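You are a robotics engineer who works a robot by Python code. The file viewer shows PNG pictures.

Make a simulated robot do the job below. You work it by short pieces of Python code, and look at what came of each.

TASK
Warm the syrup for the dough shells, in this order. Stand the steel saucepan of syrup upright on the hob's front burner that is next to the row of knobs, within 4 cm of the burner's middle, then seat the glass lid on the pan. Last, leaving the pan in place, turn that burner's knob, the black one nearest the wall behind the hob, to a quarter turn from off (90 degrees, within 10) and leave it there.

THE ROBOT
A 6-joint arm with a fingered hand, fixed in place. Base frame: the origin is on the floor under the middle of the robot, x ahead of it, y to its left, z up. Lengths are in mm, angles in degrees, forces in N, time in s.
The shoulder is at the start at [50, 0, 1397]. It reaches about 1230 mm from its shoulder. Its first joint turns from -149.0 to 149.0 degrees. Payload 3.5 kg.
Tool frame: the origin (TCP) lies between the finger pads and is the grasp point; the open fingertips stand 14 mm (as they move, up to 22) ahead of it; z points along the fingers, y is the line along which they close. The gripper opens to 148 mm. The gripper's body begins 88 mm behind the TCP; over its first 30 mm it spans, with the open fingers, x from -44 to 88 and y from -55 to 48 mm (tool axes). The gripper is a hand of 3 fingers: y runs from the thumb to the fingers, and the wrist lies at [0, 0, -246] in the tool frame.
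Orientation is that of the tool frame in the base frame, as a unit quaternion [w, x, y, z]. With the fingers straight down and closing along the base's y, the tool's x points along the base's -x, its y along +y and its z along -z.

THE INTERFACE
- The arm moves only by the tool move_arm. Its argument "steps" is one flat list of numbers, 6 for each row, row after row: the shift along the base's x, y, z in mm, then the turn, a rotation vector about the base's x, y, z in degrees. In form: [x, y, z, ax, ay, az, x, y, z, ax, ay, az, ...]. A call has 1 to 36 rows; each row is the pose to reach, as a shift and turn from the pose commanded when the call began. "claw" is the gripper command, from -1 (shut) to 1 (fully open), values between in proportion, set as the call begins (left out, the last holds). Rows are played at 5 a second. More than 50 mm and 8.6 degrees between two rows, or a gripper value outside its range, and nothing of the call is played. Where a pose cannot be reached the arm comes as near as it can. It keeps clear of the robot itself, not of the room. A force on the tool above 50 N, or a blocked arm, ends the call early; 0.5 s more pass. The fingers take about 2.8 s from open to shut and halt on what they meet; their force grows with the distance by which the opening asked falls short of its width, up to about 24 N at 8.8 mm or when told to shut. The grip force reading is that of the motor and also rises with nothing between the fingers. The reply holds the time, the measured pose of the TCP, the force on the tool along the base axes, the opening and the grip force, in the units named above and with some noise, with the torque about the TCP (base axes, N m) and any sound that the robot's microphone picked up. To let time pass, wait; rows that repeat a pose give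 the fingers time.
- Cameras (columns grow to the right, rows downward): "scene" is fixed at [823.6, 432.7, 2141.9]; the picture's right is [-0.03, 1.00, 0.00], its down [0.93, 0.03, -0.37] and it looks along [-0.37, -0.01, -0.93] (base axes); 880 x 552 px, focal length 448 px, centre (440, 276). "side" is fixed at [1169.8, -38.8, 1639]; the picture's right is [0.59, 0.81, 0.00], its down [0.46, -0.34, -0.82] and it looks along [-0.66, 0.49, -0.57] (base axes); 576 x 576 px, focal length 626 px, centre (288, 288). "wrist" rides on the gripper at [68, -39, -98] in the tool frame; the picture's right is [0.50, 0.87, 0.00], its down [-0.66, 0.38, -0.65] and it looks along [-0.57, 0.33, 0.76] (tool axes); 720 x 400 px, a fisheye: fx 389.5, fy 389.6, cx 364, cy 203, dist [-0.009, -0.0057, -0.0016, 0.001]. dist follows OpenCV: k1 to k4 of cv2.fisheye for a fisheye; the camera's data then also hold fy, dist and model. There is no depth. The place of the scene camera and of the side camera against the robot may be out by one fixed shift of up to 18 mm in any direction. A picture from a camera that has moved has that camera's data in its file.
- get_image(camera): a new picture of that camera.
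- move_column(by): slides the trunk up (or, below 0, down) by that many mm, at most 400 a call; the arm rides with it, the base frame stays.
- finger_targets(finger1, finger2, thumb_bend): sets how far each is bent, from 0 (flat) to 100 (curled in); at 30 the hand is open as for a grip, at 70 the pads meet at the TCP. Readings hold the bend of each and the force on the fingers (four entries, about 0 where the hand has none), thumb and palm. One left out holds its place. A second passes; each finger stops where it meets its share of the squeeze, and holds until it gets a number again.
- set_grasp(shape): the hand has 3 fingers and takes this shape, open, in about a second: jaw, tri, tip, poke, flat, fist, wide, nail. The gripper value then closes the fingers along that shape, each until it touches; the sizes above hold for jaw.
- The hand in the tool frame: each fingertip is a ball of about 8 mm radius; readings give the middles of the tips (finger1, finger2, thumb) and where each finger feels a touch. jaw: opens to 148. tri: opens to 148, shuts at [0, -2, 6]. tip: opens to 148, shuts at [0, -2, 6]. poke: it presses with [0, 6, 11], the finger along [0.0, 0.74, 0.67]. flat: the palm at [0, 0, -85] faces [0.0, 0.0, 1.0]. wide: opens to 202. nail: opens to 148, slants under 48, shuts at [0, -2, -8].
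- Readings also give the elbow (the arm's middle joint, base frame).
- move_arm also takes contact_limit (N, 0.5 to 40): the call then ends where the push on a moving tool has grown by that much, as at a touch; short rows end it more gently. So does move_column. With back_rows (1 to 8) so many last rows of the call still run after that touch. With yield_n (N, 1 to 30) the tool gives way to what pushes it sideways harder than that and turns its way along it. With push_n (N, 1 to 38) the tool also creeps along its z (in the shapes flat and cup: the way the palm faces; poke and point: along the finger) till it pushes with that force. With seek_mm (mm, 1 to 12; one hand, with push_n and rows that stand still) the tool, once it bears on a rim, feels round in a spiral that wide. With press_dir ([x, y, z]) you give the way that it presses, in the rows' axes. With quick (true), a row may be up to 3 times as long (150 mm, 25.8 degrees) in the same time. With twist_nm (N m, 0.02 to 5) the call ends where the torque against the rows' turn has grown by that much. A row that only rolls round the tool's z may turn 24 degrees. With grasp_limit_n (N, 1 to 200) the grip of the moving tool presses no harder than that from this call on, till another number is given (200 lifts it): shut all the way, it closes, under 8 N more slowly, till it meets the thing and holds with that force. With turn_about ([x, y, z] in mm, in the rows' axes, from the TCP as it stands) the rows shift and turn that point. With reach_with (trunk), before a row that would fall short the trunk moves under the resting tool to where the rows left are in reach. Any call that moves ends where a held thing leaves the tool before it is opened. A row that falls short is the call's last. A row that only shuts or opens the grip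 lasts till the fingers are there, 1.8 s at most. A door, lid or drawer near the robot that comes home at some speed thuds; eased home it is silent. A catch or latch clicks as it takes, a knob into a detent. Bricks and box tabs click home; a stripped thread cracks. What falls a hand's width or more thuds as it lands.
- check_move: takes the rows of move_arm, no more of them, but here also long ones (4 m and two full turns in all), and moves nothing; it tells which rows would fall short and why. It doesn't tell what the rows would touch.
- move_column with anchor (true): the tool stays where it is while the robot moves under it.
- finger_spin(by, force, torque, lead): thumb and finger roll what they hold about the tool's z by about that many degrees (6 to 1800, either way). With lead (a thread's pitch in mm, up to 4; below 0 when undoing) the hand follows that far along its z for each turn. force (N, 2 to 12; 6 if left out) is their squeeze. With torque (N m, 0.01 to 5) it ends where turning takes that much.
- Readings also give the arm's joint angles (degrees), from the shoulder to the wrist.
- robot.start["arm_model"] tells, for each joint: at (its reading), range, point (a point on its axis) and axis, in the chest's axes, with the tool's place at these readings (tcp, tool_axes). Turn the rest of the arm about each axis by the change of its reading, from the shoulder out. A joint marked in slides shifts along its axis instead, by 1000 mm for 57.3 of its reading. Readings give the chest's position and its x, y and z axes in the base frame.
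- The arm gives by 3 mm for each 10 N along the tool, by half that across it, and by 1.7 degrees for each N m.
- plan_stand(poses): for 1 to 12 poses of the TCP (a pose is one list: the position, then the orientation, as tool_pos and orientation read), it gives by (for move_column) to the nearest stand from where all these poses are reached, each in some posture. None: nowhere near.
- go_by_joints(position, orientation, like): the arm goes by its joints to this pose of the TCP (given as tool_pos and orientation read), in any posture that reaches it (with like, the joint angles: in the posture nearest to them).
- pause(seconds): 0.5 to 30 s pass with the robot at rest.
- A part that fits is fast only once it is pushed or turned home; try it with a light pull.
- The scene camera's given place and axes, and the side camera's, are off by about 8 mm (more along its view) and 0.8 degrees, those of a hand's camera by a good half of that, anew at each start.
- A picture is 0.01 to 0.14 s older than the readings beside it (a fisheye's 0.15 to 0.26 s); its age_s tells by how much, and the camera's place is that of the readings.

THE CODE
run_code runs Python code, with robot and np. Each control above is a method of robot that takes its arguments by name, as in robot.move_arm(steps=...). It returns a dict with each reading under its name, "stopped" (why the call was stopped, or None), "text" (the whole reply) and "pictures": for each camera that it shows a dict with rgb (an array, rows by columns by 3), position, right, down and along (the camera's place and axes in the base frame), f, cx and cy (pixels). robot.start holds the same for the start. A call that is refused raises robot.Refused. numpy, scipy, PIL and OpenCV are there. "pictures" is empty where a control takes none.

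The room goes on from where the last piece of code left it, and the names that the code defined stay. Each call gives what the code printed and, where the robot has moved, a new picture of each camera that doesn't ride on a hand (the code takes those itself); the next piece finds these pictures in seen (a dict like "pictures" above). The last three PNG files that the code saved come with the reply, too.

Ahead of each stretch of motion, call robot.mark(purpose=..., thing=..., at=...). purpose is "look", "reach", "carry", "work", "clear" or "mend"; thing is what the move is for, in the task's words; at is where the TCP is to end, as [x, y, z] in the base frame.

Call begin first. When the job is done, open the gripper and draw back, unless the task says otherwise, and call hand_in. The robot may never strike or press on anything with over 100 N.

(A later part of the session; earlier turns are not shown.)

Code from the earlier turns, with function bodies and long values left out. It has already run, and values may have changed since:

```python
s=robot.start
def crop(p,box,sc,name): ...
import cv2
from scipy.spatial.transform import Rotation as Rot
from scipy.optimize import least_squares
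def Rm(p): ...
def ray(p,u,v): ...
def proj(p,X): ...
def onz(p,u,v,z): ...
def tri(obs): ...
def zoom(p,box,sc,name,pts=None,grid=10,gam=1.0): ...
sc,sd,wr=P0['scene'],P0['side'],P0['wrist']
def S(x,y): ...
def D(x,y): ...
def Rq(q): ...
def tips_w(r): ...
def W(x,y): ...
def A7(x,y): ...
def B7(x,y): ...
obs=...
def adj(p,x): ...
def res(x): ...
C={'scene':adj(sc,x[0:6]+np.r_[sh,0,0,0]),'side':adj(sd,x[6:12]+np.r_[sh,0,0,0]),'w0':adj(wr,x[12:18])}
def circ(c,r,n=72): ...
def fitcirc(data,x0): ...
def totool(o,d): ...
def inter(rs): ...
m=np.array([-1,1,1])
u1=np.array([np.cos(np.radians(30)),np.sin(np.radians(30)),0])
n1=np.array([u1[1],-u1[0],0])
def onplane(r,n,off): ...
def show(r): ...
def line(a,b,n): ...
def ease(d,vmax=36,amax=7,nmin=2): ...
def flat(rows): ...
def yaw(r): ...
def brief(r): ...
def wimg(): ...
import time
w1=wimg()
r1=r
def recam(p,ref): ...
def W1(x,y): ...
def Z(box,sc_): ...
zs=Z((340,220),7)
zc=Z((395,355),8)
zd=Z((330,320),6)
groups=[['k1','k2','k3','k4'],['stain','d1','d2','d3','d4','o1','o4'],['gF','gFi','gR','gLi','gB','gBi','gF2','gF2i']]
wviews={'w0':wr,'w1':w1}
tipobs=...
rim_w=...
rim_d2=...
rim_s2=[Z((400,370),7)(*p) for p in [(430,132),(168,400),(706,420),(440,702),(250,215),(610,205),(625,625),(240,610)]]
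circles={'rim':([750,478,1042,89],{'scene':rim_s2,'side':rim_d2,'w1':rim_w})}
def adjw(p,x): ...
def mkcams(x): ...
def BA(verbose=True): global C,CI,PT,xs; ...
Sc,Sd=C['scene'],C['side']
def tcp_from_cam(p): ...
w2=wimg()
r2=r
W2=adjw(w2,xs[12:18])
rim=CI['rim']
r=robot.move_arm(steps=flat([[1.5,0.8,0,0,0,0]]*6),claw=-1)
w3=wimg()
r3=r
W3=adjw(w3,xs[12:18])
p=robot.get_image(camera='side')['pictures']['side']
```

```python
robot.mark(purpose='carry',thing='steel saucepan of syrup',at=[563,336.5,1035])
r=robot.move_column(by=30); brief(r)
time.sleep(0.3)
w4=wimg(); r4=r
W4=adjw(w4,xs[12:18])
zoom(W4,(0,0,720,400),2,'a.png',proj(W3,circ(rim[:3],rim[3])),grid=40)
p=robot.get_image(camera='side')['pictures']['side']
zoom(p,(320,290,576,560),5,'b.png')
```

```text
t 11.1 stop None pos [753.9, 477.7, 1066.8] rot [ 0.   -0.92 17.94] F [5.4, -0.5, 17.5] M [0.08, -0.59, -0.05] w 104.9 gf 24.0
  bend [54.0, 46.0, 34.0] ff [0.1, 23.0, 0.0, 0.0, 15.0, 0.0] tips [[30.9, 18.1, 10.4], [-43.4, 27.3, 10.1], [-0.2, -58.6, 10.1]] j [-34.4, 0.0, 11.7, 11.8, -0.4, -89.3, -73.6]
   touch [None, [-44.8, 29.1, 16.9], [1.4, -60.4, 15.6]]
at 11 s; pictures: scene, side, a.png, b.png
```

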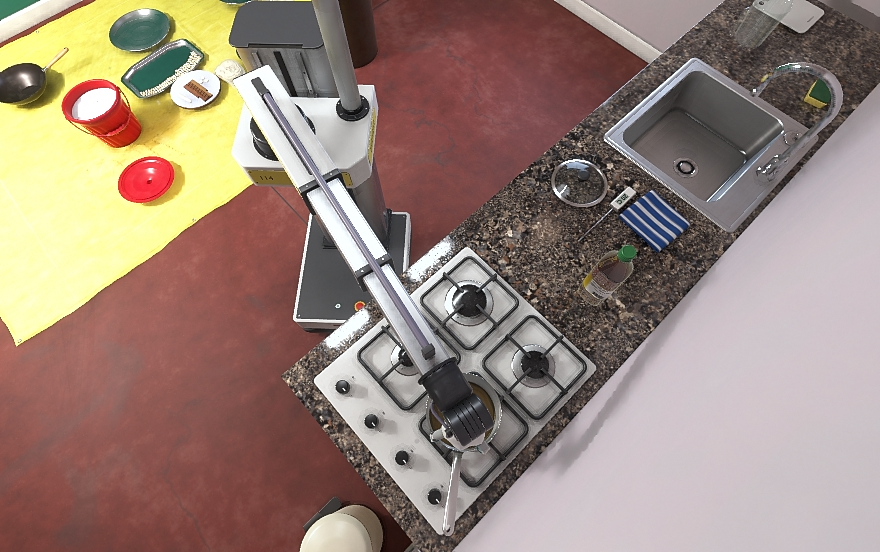

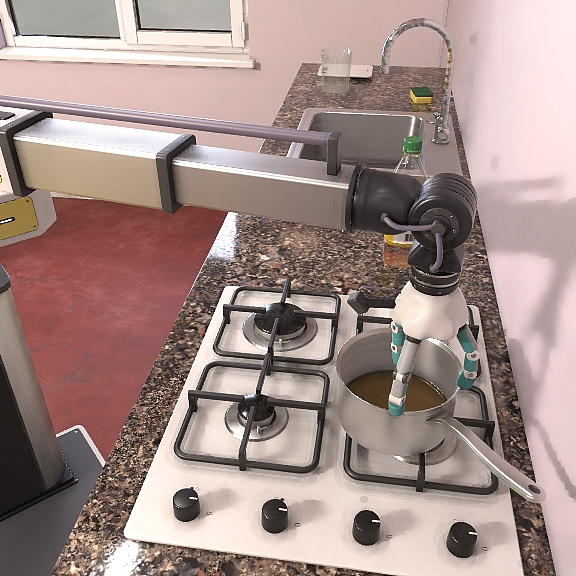

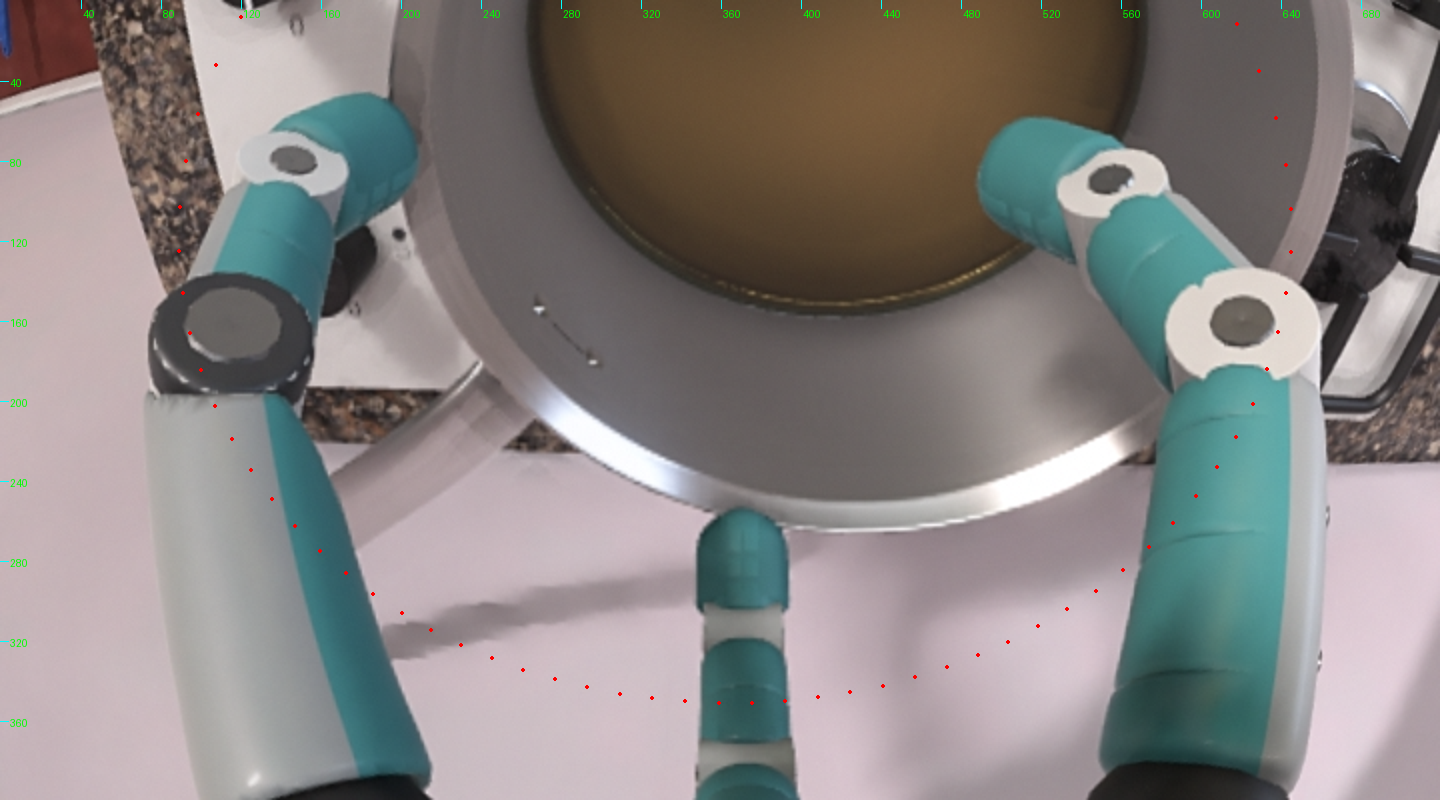

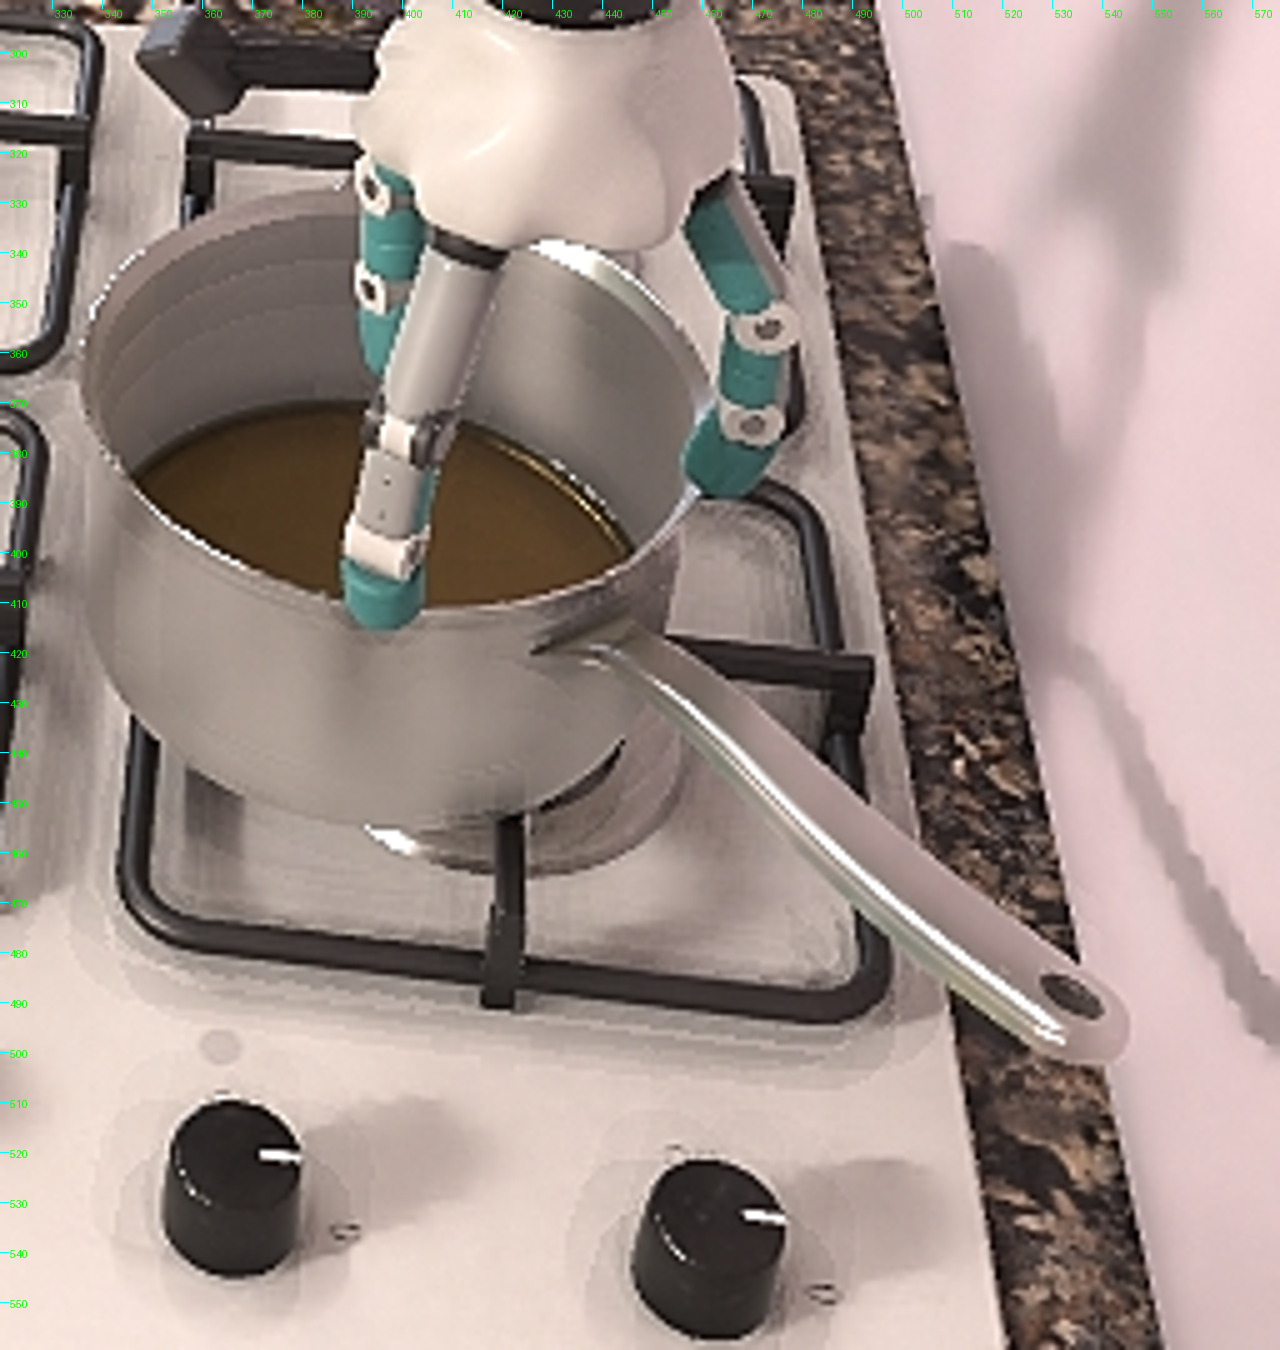

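```python
print(r4['text'])
zb=Z((320,290),6)
def pin(rr,uv,off=10.6):
    o,d=ray(Sd,*uv); Ri=Rq(rr['orientation']).inv(); o=Ri.apply(o-np.array(rr['tool_pos']))*m; d=Ri.apply(d)*m
    X=onplane((o,d),n1,off); return np.array([X@u1,X[2]])
print('wide',pin(r2,zb(958,466)),pin(r2,zb(1042,557)),pin(r2,zb(1085,588),0))
print('grasp',pin(r3,zb(958,472)),pin(r3,zb(1010,579)),pin(r3,zb(1020,625),0))
z5=Z((320,290),5)
print('now',pin(r4,z5(767,328)),pin(r4,z5(753,425)),pin(r4,z5(720,460),0))
print('open',pin(s,(676/6-.5,340+573/6-.5)),pin(s,(769/6-.5,340+728/6-.5)),pin(s,(845/6-.5,340+780/6-.5),0))
H=lambda x,y:(x/2-.5,y/2-.5)
def pinw(p,rr,uv,off=10.6):
    o,d=ray(p,*uv); Ri=Rq(rr['orientation']).inv(); o=Ri.apply(o-np.array(rr['tool_pos'])); d=Ri.apply(d)
    X=onplane((o,d),n1,off); return np.array([X@u1,X[2]])
print('w open',pinw(C['w0'],s,W(888,648)),pinw(C['w0'],s,W(770,312)))
print('w wide',pinw(W2,r2,H(1394,340)),pinw(W2,r2,H(1391,156)))
print('w grasp',pinw(W3,r3,H(1384,340)),pinw(W3,r3,H(1340,159)))
print('w now',pinw(W4,r4,H(1241,321)),pinw(W4,r4,H(1110,179)))
rd=[z5(*p) for p in [(80,375),(130,258),(230,203),(340,186),(640,292),(705,400),(640,550),(450,610),(240,565),(130,480)]]
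rw=[H(*p) for p in [(390,70),(425,260),(490,375),(600,465),(850,532),(1050,495),(1320,240),(1352,80)]]
print(fitcirc([(Sd,rd),(W4,rw)],[710,480,1047,90]))
print(tri([(Sd,*z5(1072,994)),(Sc,447,524)]))
zoom(seen['scene'],(395,355,535,545),7,'a.png')
```

```text
time: 11.1
tool_pos: [753.9, 477.7, 1066.8]
orientation: [0.008, -0.156, 0.988, 0.0]
contact_force: [5.4, -0.5, 17.5]
ft_torque: [0.08, -0.59, -0.05]
width: 104.9
grasp_force: 24.0
shape: wide
bend: [54.0, 46.0, 34.0]
finger forces: [0.1, 23.0, 0.0, 0.0, 15.0, 0.0]
fingertips: [[30.9, 18.1, 10.4], [-43.4, 27.3, 10.1], [-0.2, -58.6, 10.1]]
touch: [-, [-44.8, 29.1, 16.9], [1.4, -60.4, 15.6]]
joint angles: [-34.4, 0.0, 11.7, 11.8, -0.4, -89.3, -73.6]
elbow: [667.6, 421.4, 1311.8]
trunk travel left (down, up): [-825.0, 145.0]
chest position: [-0.8, -1.6, 1309.4]
chest axes: [[1.0, -0.0004, 0.0012], [0.0004, 1.0, 0.0014], [-0.0012, -0.0014, 1.0]]
wide [ 77.17 -54.89] [ 99.57 -29.99] [114.1  -11.92]
grasp [ 76.92 -52.82] [ 93.37 -22.46] [101.42   1.16]
now [ 64.69 -43.34] [ 65.91 -10.19] [61.84 12.18]
open [ 70.75 -50.44] [ 82.51 -20.01] [85.73  2.93]
w open [ 66.26 -48.29] [ 76.46 -19.04]
w wide [ 73.82 -54.61] [ 93.73 -30.52]
w grasp [ 73.12 -53.96] [ 87.73 -26.94]
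w now [ 62.23 -43.67] [ 61.17 -11.41]
(array([ 715.16,  479.91, 1050.12,   87.42]), array([-0.14,  0.49,  0.75,  0.7 , -0.75, -0.56,  0.12,  1.21,  0.32, -1.23, -0.3 , -0.94,  0.49,  0.46,  0.22, -0.08, -0.25, -0.52]))
(array([ 954.15,  452.95, 1051.7 ]), [array([-3.3, -0.8]), array([0.8, 1.7])])
at 11 s; pictures: a.png
```

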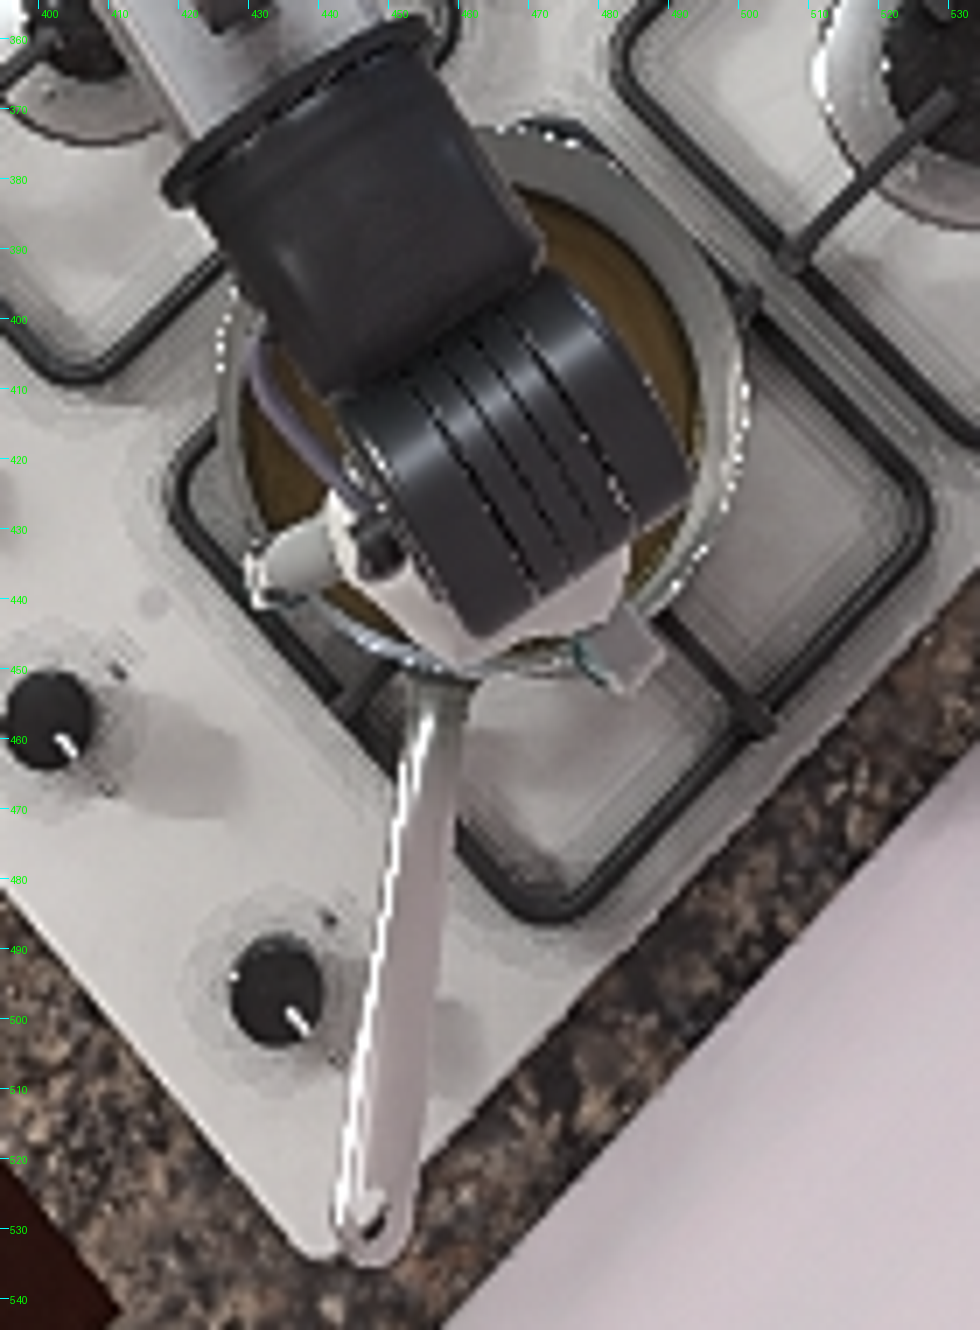

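```python
r=robot.pause(seconds=0.5); print(r['text'])
w5=wimg(); r5=r
W5=adjw(w5,xs[12:18])
zoom(W5,(0,0,720,400),2,'a.png',proj(W5,circ([715,480,1049],88)),grid=40)
```

```text
time: 11.6
tool_pos: [752.8, 478.9, 1063.2]
orientation: [0.002, -0.156, 0.988, -0.001]
contact_force: [1.5, -0.5, 1.0]
mean force: [3.25, -0.16, 5.69]
ft_torque: [-0.03, -0.04, 0.08]
width: 50.3
grasp_force: 24.5
shape: wide
bend: [63.0, 64.0, 54.0]
finger forces: [0.0, 0.1, 0.0, 0.1, 1.5, 0.1]
fingertips: [[20.1, 11.2, 3.4], [-17.4, 11.0, 1.7], [0.5, -33.2, 4.0]]
touch: [-, -, [4.8, -35.5, 13.2]]
joint angles: [-34.4, 0.0, 11.7, 11.8, -0.2, -89.9, -73.6]
elbow: [669.3, 425.0, 1310.8]
trunk travel left (down, up): [-825.0, 145.0]
chest position: [0.1, -0.7, 1310.4]
chest axes: [[1.0, 0.0002, 0.0], [-0.0002, 1.0, 0.0], [0.0, 0.0, 1.0]]
at 12 s; pictures: scene, side, a.png
```

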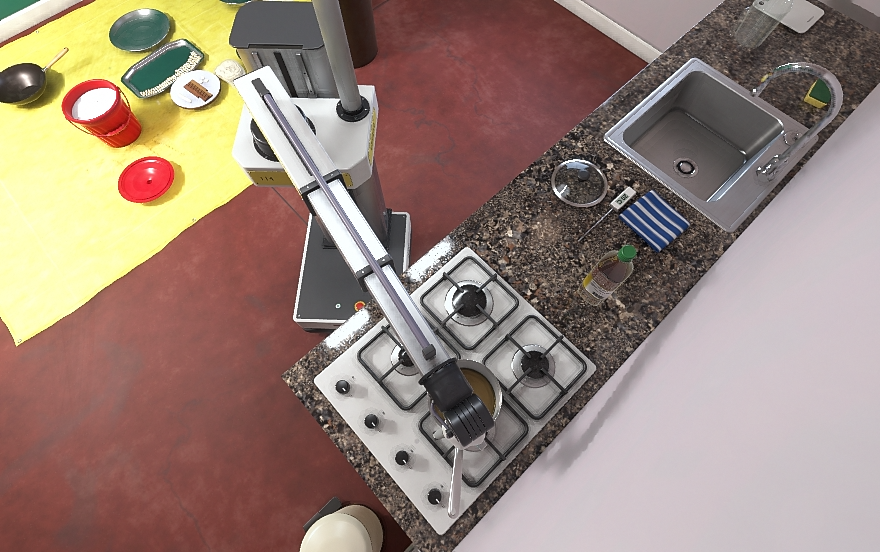

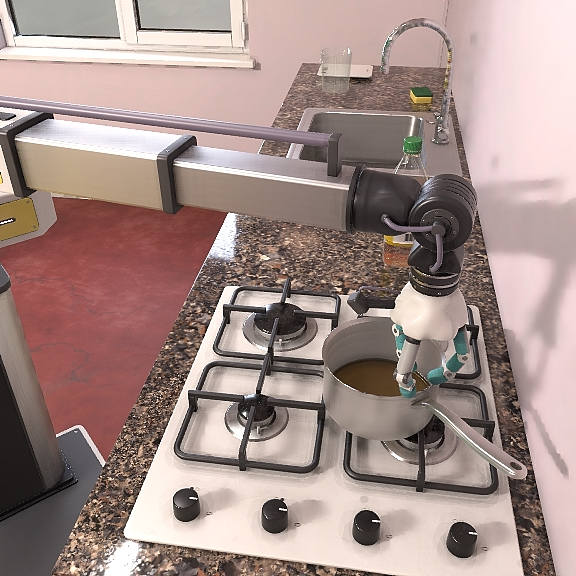

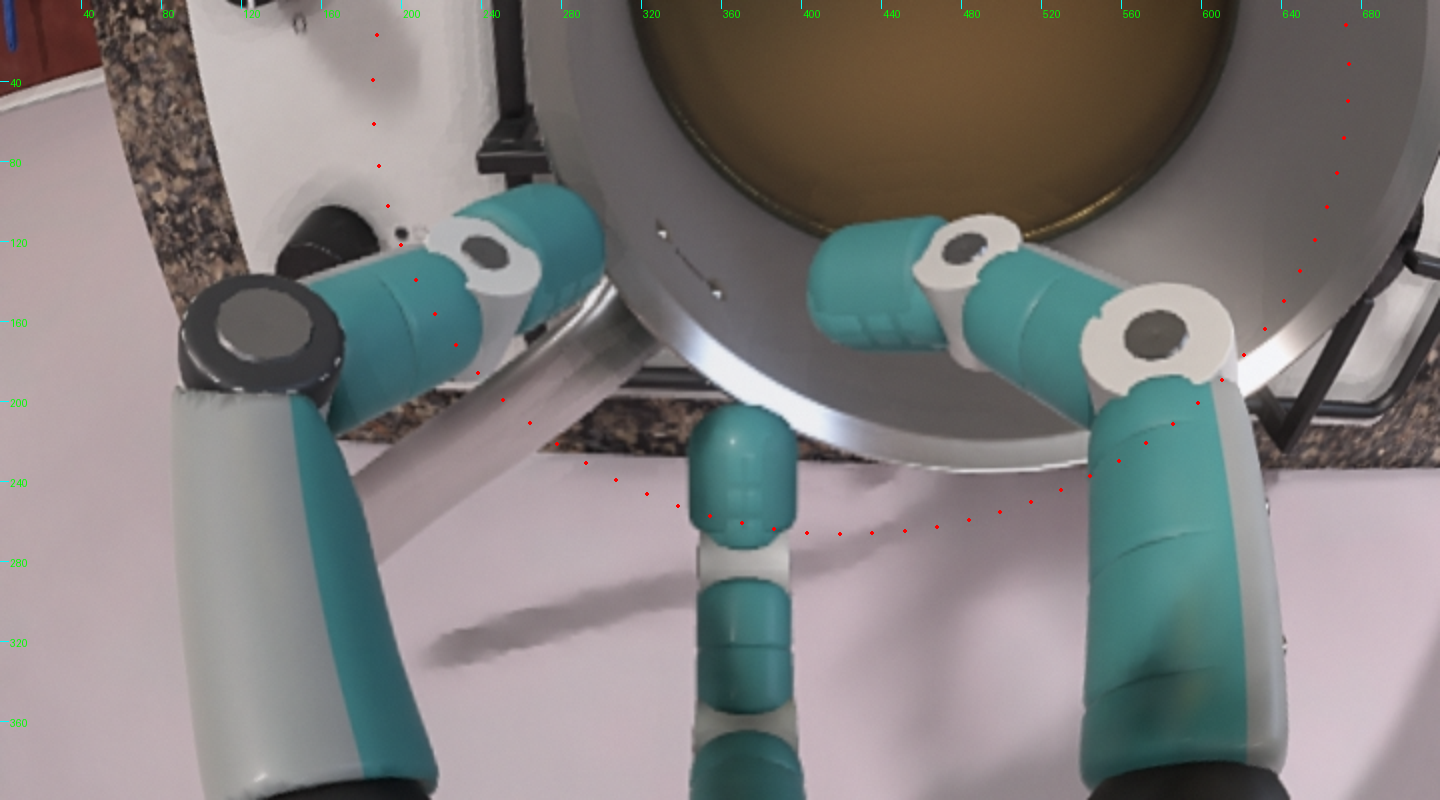

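```python
zoom(seen['side'],(300,290,550,510),6,'a.png')
zoom(seen['scene'],(395,340,535,530),7,'b.png')
for nm,uv in [('arm315 out',S(610,965)),('arm45 out',Z((400,370),7)(735,618)),('arm135 out',Z((400,370),7)(718,188)),('front back arm out',S(541,617)),('front right arm',S(316,607)),('front left arm',S(548,398)),('front front',S(331,391))]:
    print(nm,onz(Sc,*uv,951))
print(onz(Sd,*z5(505,905),951),onz(Sd,*z5(870,662),951))
```

```text
arm315 out [848.13 462.06 951.  ]
arm45 out [814.54 591.49 951.  ]
arm135 out [666.5  588.42 951.  ]
front back arm out [639.78 412.2  951.  ]
front right arm [637.94 263.81 951.  ]
front left arm [491.73 411.7  951.  ]
front front [491.4  262.05 951.  ]
[812.86 439.84 951.  ] [814.95 591.39 951.  ]
at 12 s; pictures: a.png, b.png
```

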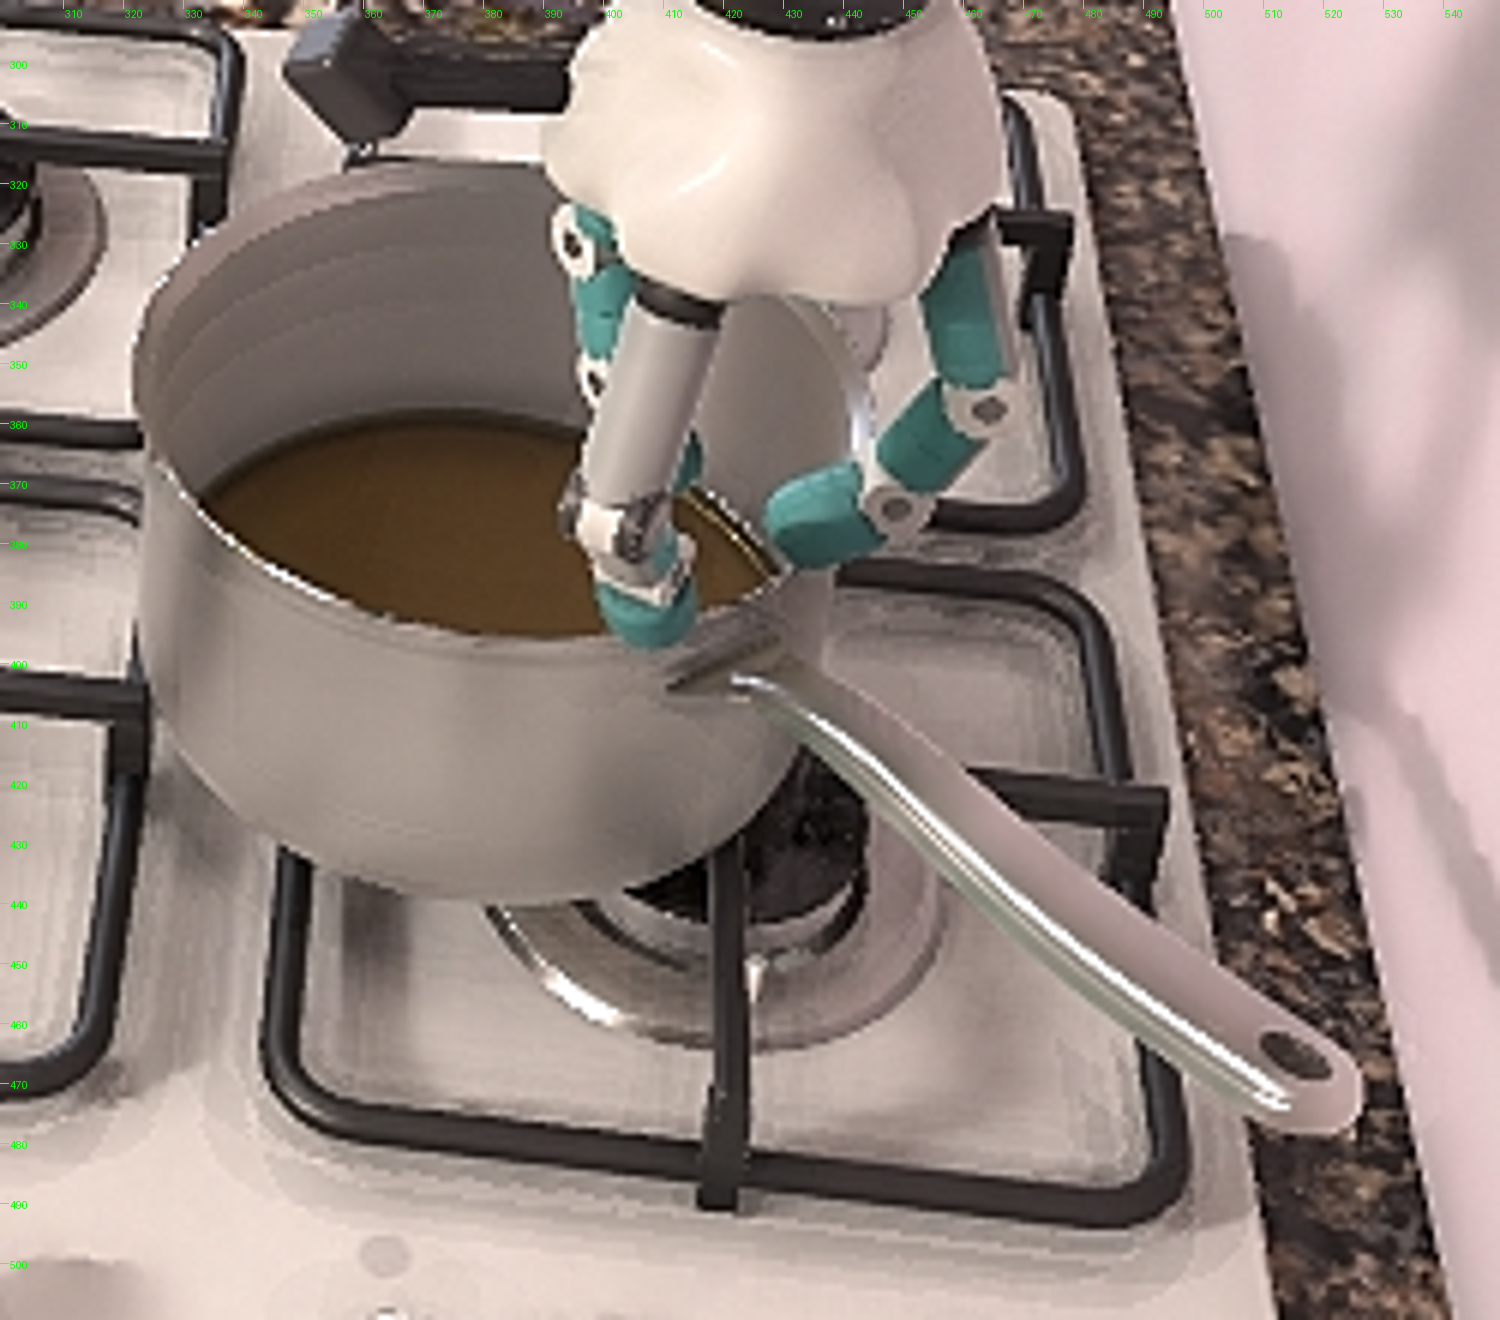

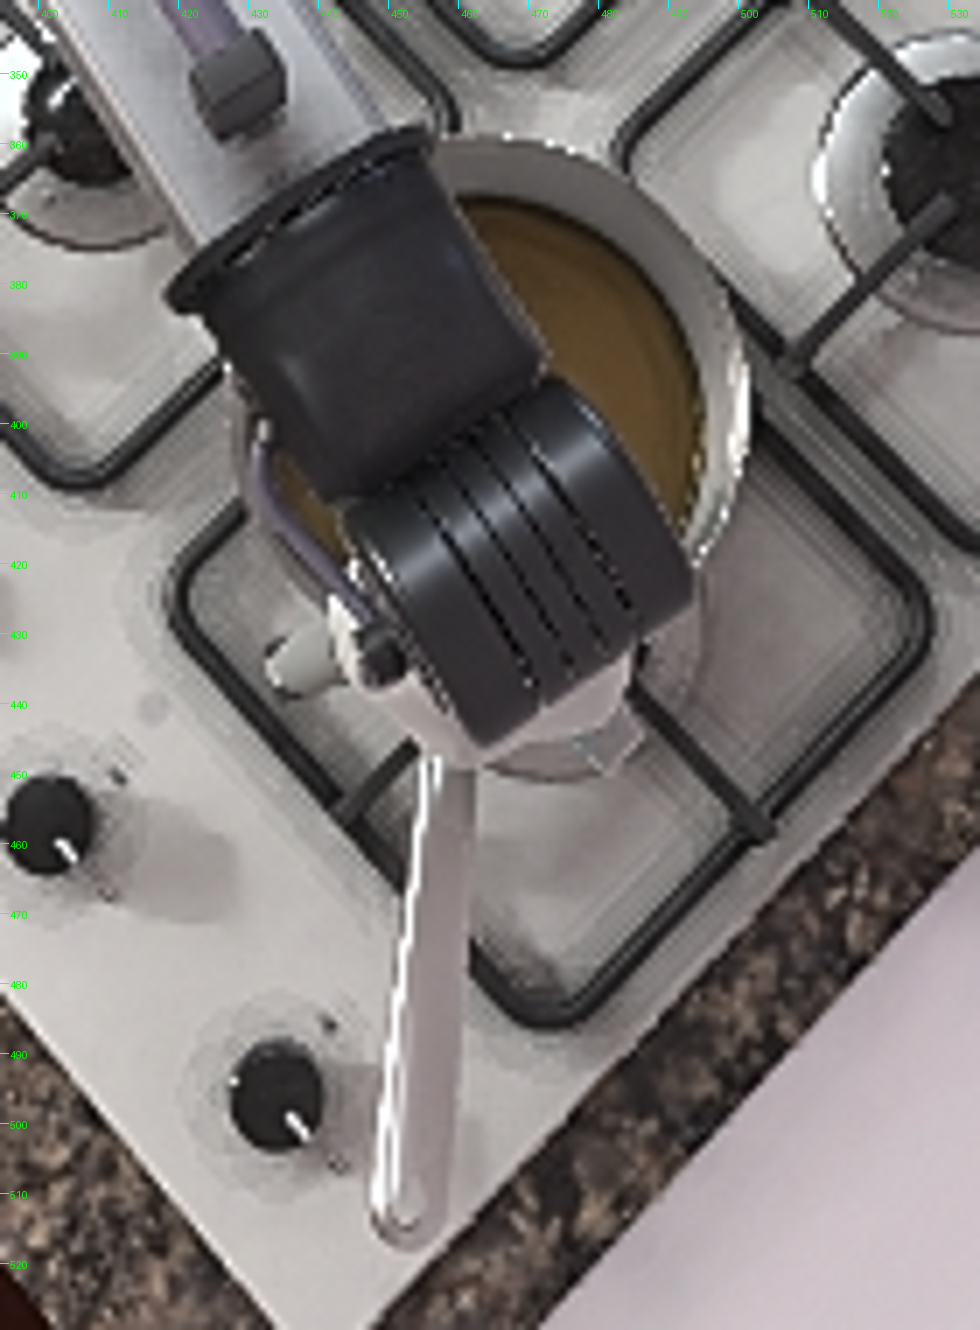

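```python
za=Z((300,290),6); zb7=Z((395,340),7)
rd=[za(*p) for p in [(133,365),(200,240),(330,180),(470,162),(835,335),(872,420),(780,582),(520,642),(300,590),(175,490)]]
rs=[zb7(*p) for p in [(510,134),(625,175),(720,285),(752,410),(705,555),(226,390)]]
cfit,e=fitcirc([(Sd,rd),(Sc,rs)],[682,483,1047,90]); print(cfit,e)
robot.mark(purpose='mend',thing='steel saucepan of syrup',at=[float(cfit[0]),float(cfit[1]),1040])
r=robot.move_column(by=20); brief(r)
rows=ease([cfit[0]-752.5,cfit[1]-479,0,0,0,0],vmax=8)
print(len(rows))
r=robot.move_arm(steps=flat(rows+[rows[-1]]*max(0,14-len(rows))),claw=1); brief(r)
time.sleep(0.3)
w6=wimg(); r6=r
W6=adjw(w6,xs[12:18])
zoom(W6,(0,0,720,400),2,'a.png',proj(W6,circ(cfit[:3],cfit[3])),grid=40)
```

```text
[ 678.45  486.04 1043.71   88.88] [-0.5   0.24 -0.77  0.21 -1.44  0.32 -0.1  -0.79  0.09 -0.43  0.18  0.12 -0.34  1.19  0.58  1.45]
t 12.6 stop the held thing left the tool; the commanded pose is now the measured one pos [751.8, 480.0, 1063.7] rot [-0.35  0.   17.95] F [-1.3, -0.2, 0.8] M [0.01, 0.03, 0.0] w 60.0 gf 0.1
  bend [67.0, 67.0, 42.0] ff [0.0, 0.0, 0.1, 0.0, 0.1, 0.0] tips [[11.5, 7.1, 6.2], [-12.9, 7.1, 5.0], [0.4, -56.9, 7.7]] j [-34.4, 0.0, 11.7, 11.8, -0.1, -90.0, -73.4]
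13
t 15.8 stop None pos [677.2, 485.7, 1065.2] rot [-0.23  0.   17.95] F [0.2, -0.6, 0.1] M [-0.01, -0.02, 0.03] w 200.6 gf 0.1
  bend [8.0, 4.0, 0.0] ff [0.0, 0.0, 0.0, 0.0, 0.0, 0.1] tips [[93.0, 53.3, -10.5], [-96.7, 54.9, -11.9], [0.3, -109.5, -14.0]] j [-37.8, 0.0, 10.1, 10.2, -0.1, -90.1, -70.1]
   joints allow a turn about the tool's z of [240.0, -100.0]
at 16 s; pictures: scene, side, a.png
```

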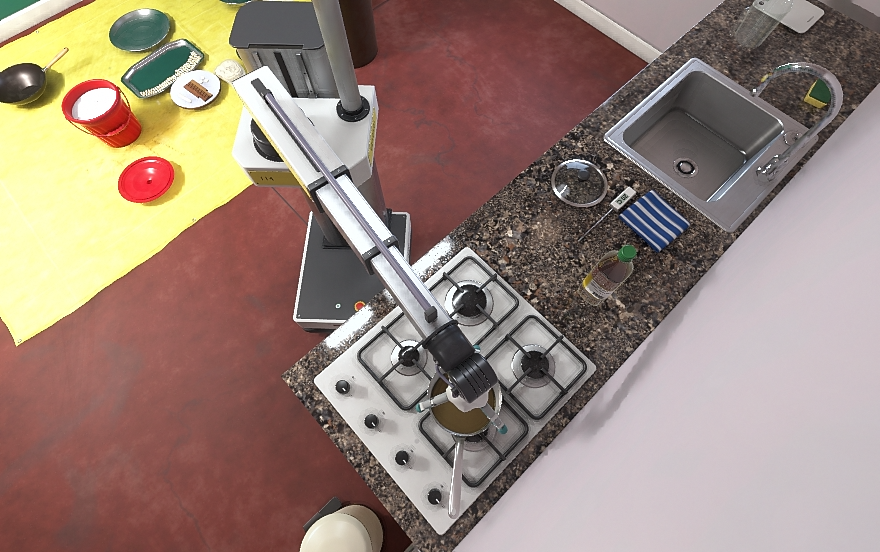

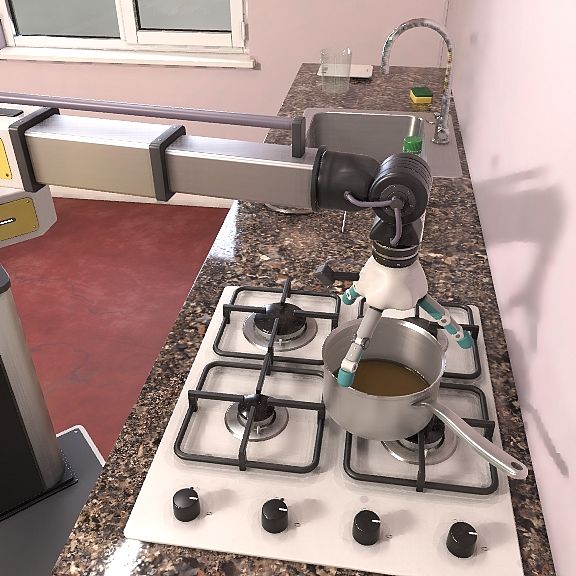

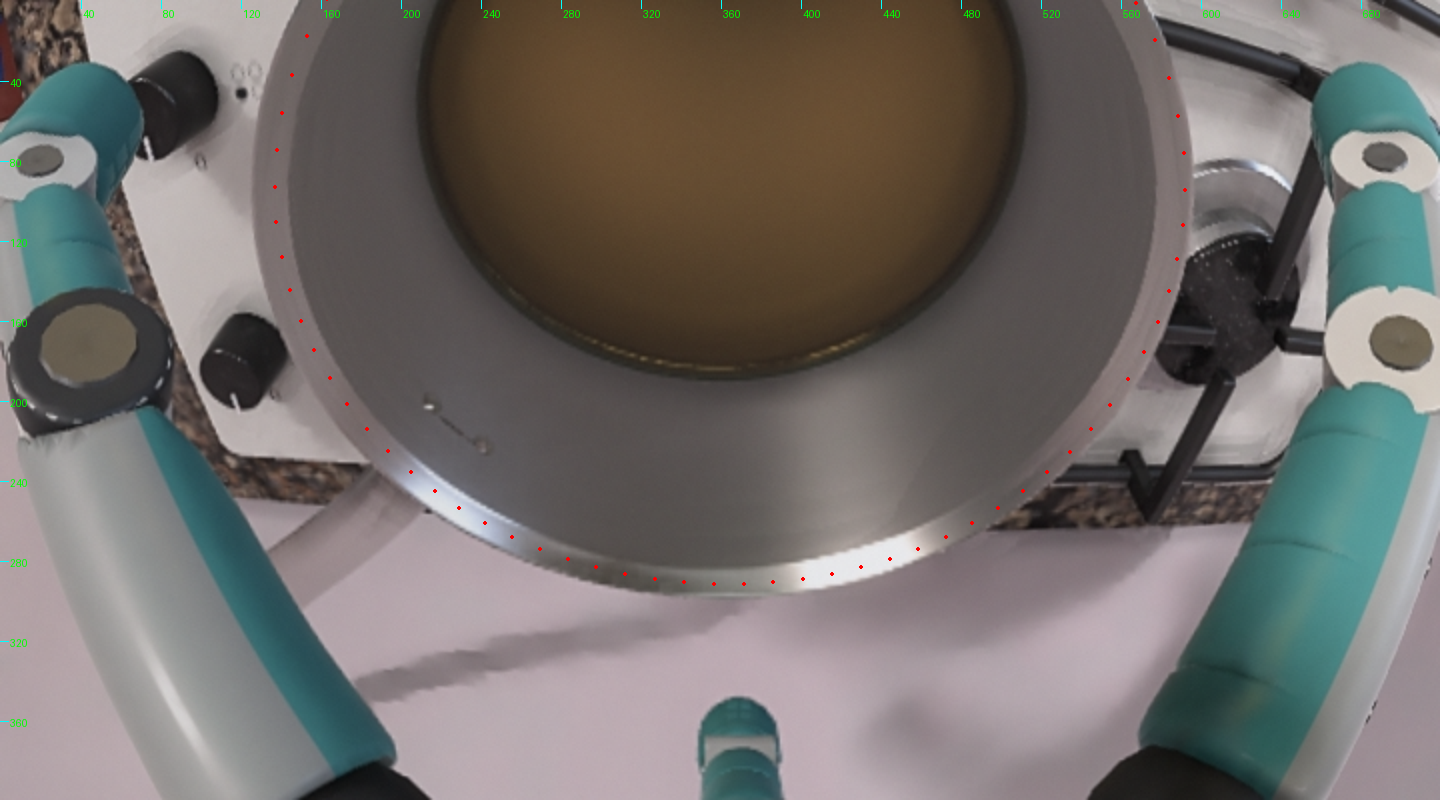

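```python
def edgepts(p,c,r,angs,half=9,sm=1.0):
    # strongest outer edge near predicted circle
    g=cv2.GaussianBlur(p['rgb'].astype(np.float32),(0,0),sm); out=[]
    for a in np.radians(angs):
        rr=np.linspace(r-half,r+half,61)
        uv=proj(p,np.c_[c[0]+rr*np.cos(a),c[1]+rr*np.sin(a),np.full(61,c[2])]).astype(np.float32)
        if uv.min()<2 or uv[:,0].max()>g.shape[1]-3 or uv[:,1].max()>g.shape[0]-3: continue
        v=cv2.remap(g,uv[:,0][None],uv[:,1][None],cv2.INTER_LINEAR)[0]
        d=np.linalg.norm(np.gradient(v,axis=0),axis=1); out.append(uv[np.argmax(d)])
    return out
rw6=[H(*p) for p in [(296,0),(256,130),(255,240),(300,375),(370,465),(430,512),(580,578),(730,598),(900,568),(1000,520),(1070,465),(1160,340),(1193,180),(1165,40)]]
print(fitcirc([(W6,rw6),(Sd,rd)],[682,483,1047,90]))
def fitxy(data,z,x0):
    def f(x): return [np.hypot(*(onz(p,u,v,z)[:2]-x[:2]))-x[2] for p,pts in data for u,v in pts]
    so=least_squares(f,x0); return so.x,np.abs(so.fun).max()
for z in (1046,1048,1050): print(z,fitxy([(W6,rw6)],z,[680,485,89]),fitxy([(Sd,rd)],z,[680,485,89]))
rw2=[H(*p) for p in [(240,30),(185,180),(182,280),(235,440),(305,535),(400,610),(560,680),(740,702),(950,665),(1100,585),(1225,455),(1287,280),(1270,100)]]
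for z in (1046,1048,1050): print('before',z,fitxy([(W2,rw2)],z,[750,480,89]))
print(tcp_from_cam(w6),tcp_from_cam(w2))
```

```text
(array([ 680.58,  484.06, 1047.54,   89.32]), array([ 0.99, -0.06, -0.11,  0.41,  0.7 ,  0.31, -0.44,  0.42,  0.94,  1.36,  1.45,  1.89,  1.97,  2.24, -1.1 , -1.34, -3.01, -2.39, -3.27, -0.95, -0.21,
       -0.19,  0.65, -0.28]))
1046 (array([680.27, 484.97,  91.55]), np.float64(0.6969146466169889)) (array([680.21, 483.98,  88.22]), np.float64(1.023273271900024))
1048 (array([679.36, 484.  ,  89.99]), np.float64(0.6850299025733619)) (array([681.82, 482.24,  87.92]), np.float64(1.0198357088343641))
1050 (array([678.46, 483.03,  88.43]), np.float64(0.6731451570253029)) (array([683.42, 480.5 ,  87.62]), np.float64(1.0163981380960365))
before 1046 (array([753.01, 480.26,  89.53]), np.float64(0.6583647127740306))
before 1048 (array([751.81, 478.88,  87.44]), np.float64(0.6429793168241247))
before 1050 (array([750.61, 477.5 ,  85.34]), np.float64(0.6275938794880034))
[ 675.83  485.72 1065.18] [ 750.5   478.67 1033.49]
at 16 s; pictures: none, as the robot has not moved
```

```python
robot.mark(purpose='mend',thing='steel saucepan of syrup',at=[680,484,1038])
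r=robot.move_column(by=1038.5-r6['tool_pos'][2],contact_limit=5); brief(r)
assert r['stopped'] is None
d=[680-r['tool_pos'][0],484.2-r['tool_pos'][1],0,0,0,0]; print(d)
r=robot.move_arm(steps=flat([d]*10),claw=0.62); brief(r); r7=r
w7=wimg(); W7=adjw(w7,xs[12:18])
zoom(W7,(0,0,720,400),2,'a.png',proj(W7,circ([680,484.2,1047],89.3)),grid=40)
p=robot.get_image(camera='side')['pictures']['side']
zoom(p,(300,260,520,450),6,'b.png')
```

```text
t 18.1 stop None pos [677.5, 486.4, 1037.0] rot [-0.23  0.   17.95] F [-0.4, 1.1, 0.6] M [-0.03, -0.01, 0.01] w 200.6 gf 0.0
  bend [8.0, 4.0, 0.0] ff [0.0, 0.0, 0.1, 0.0, 0.1, 0.1] tips [[93.0, 53.3, -10.5], [-96.7, 54.9, -11.9], [0.3, -109.5, -14.0]] j [-37.8, 0.0, 10.1, 10.2, -0.1, -90.1, -70.1]
[2.5, -2.1999999999999886, 0, 0, 0, 0]
t 20.3 stop None pos [679.5, 485.7, 1038.8] rot [-0.12  0.23 18.3 ] F [-0.8, -0.9, 8.0] M [-0.06, 0.12, 0.13] w 177.8 gf 23.7
  bend [21.0, 22.0, 10.0] ff [27.6, 21.6, 0.1, 0.0, 25.9, 0.1] tips [[80.5, 47.8, -1.4], [-79.8, 45.7, -2.6], [0.4, -96.8, -3.5]] j [-37.6, 0.0, 10.2, 10.2, -0.1, -90.3, -70.6]
   mean force [-0.21, -0.54, 5.4]
   touch [[75.1, 43.8, -13.1], [-73.8, 42.5, -13.3], [1.1, -91.4, -12.3]]
   joints allow a turn about the tool's z of [240.0, -100.0]
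at 20 s; pictures: scene, side, a.png, b.png
```

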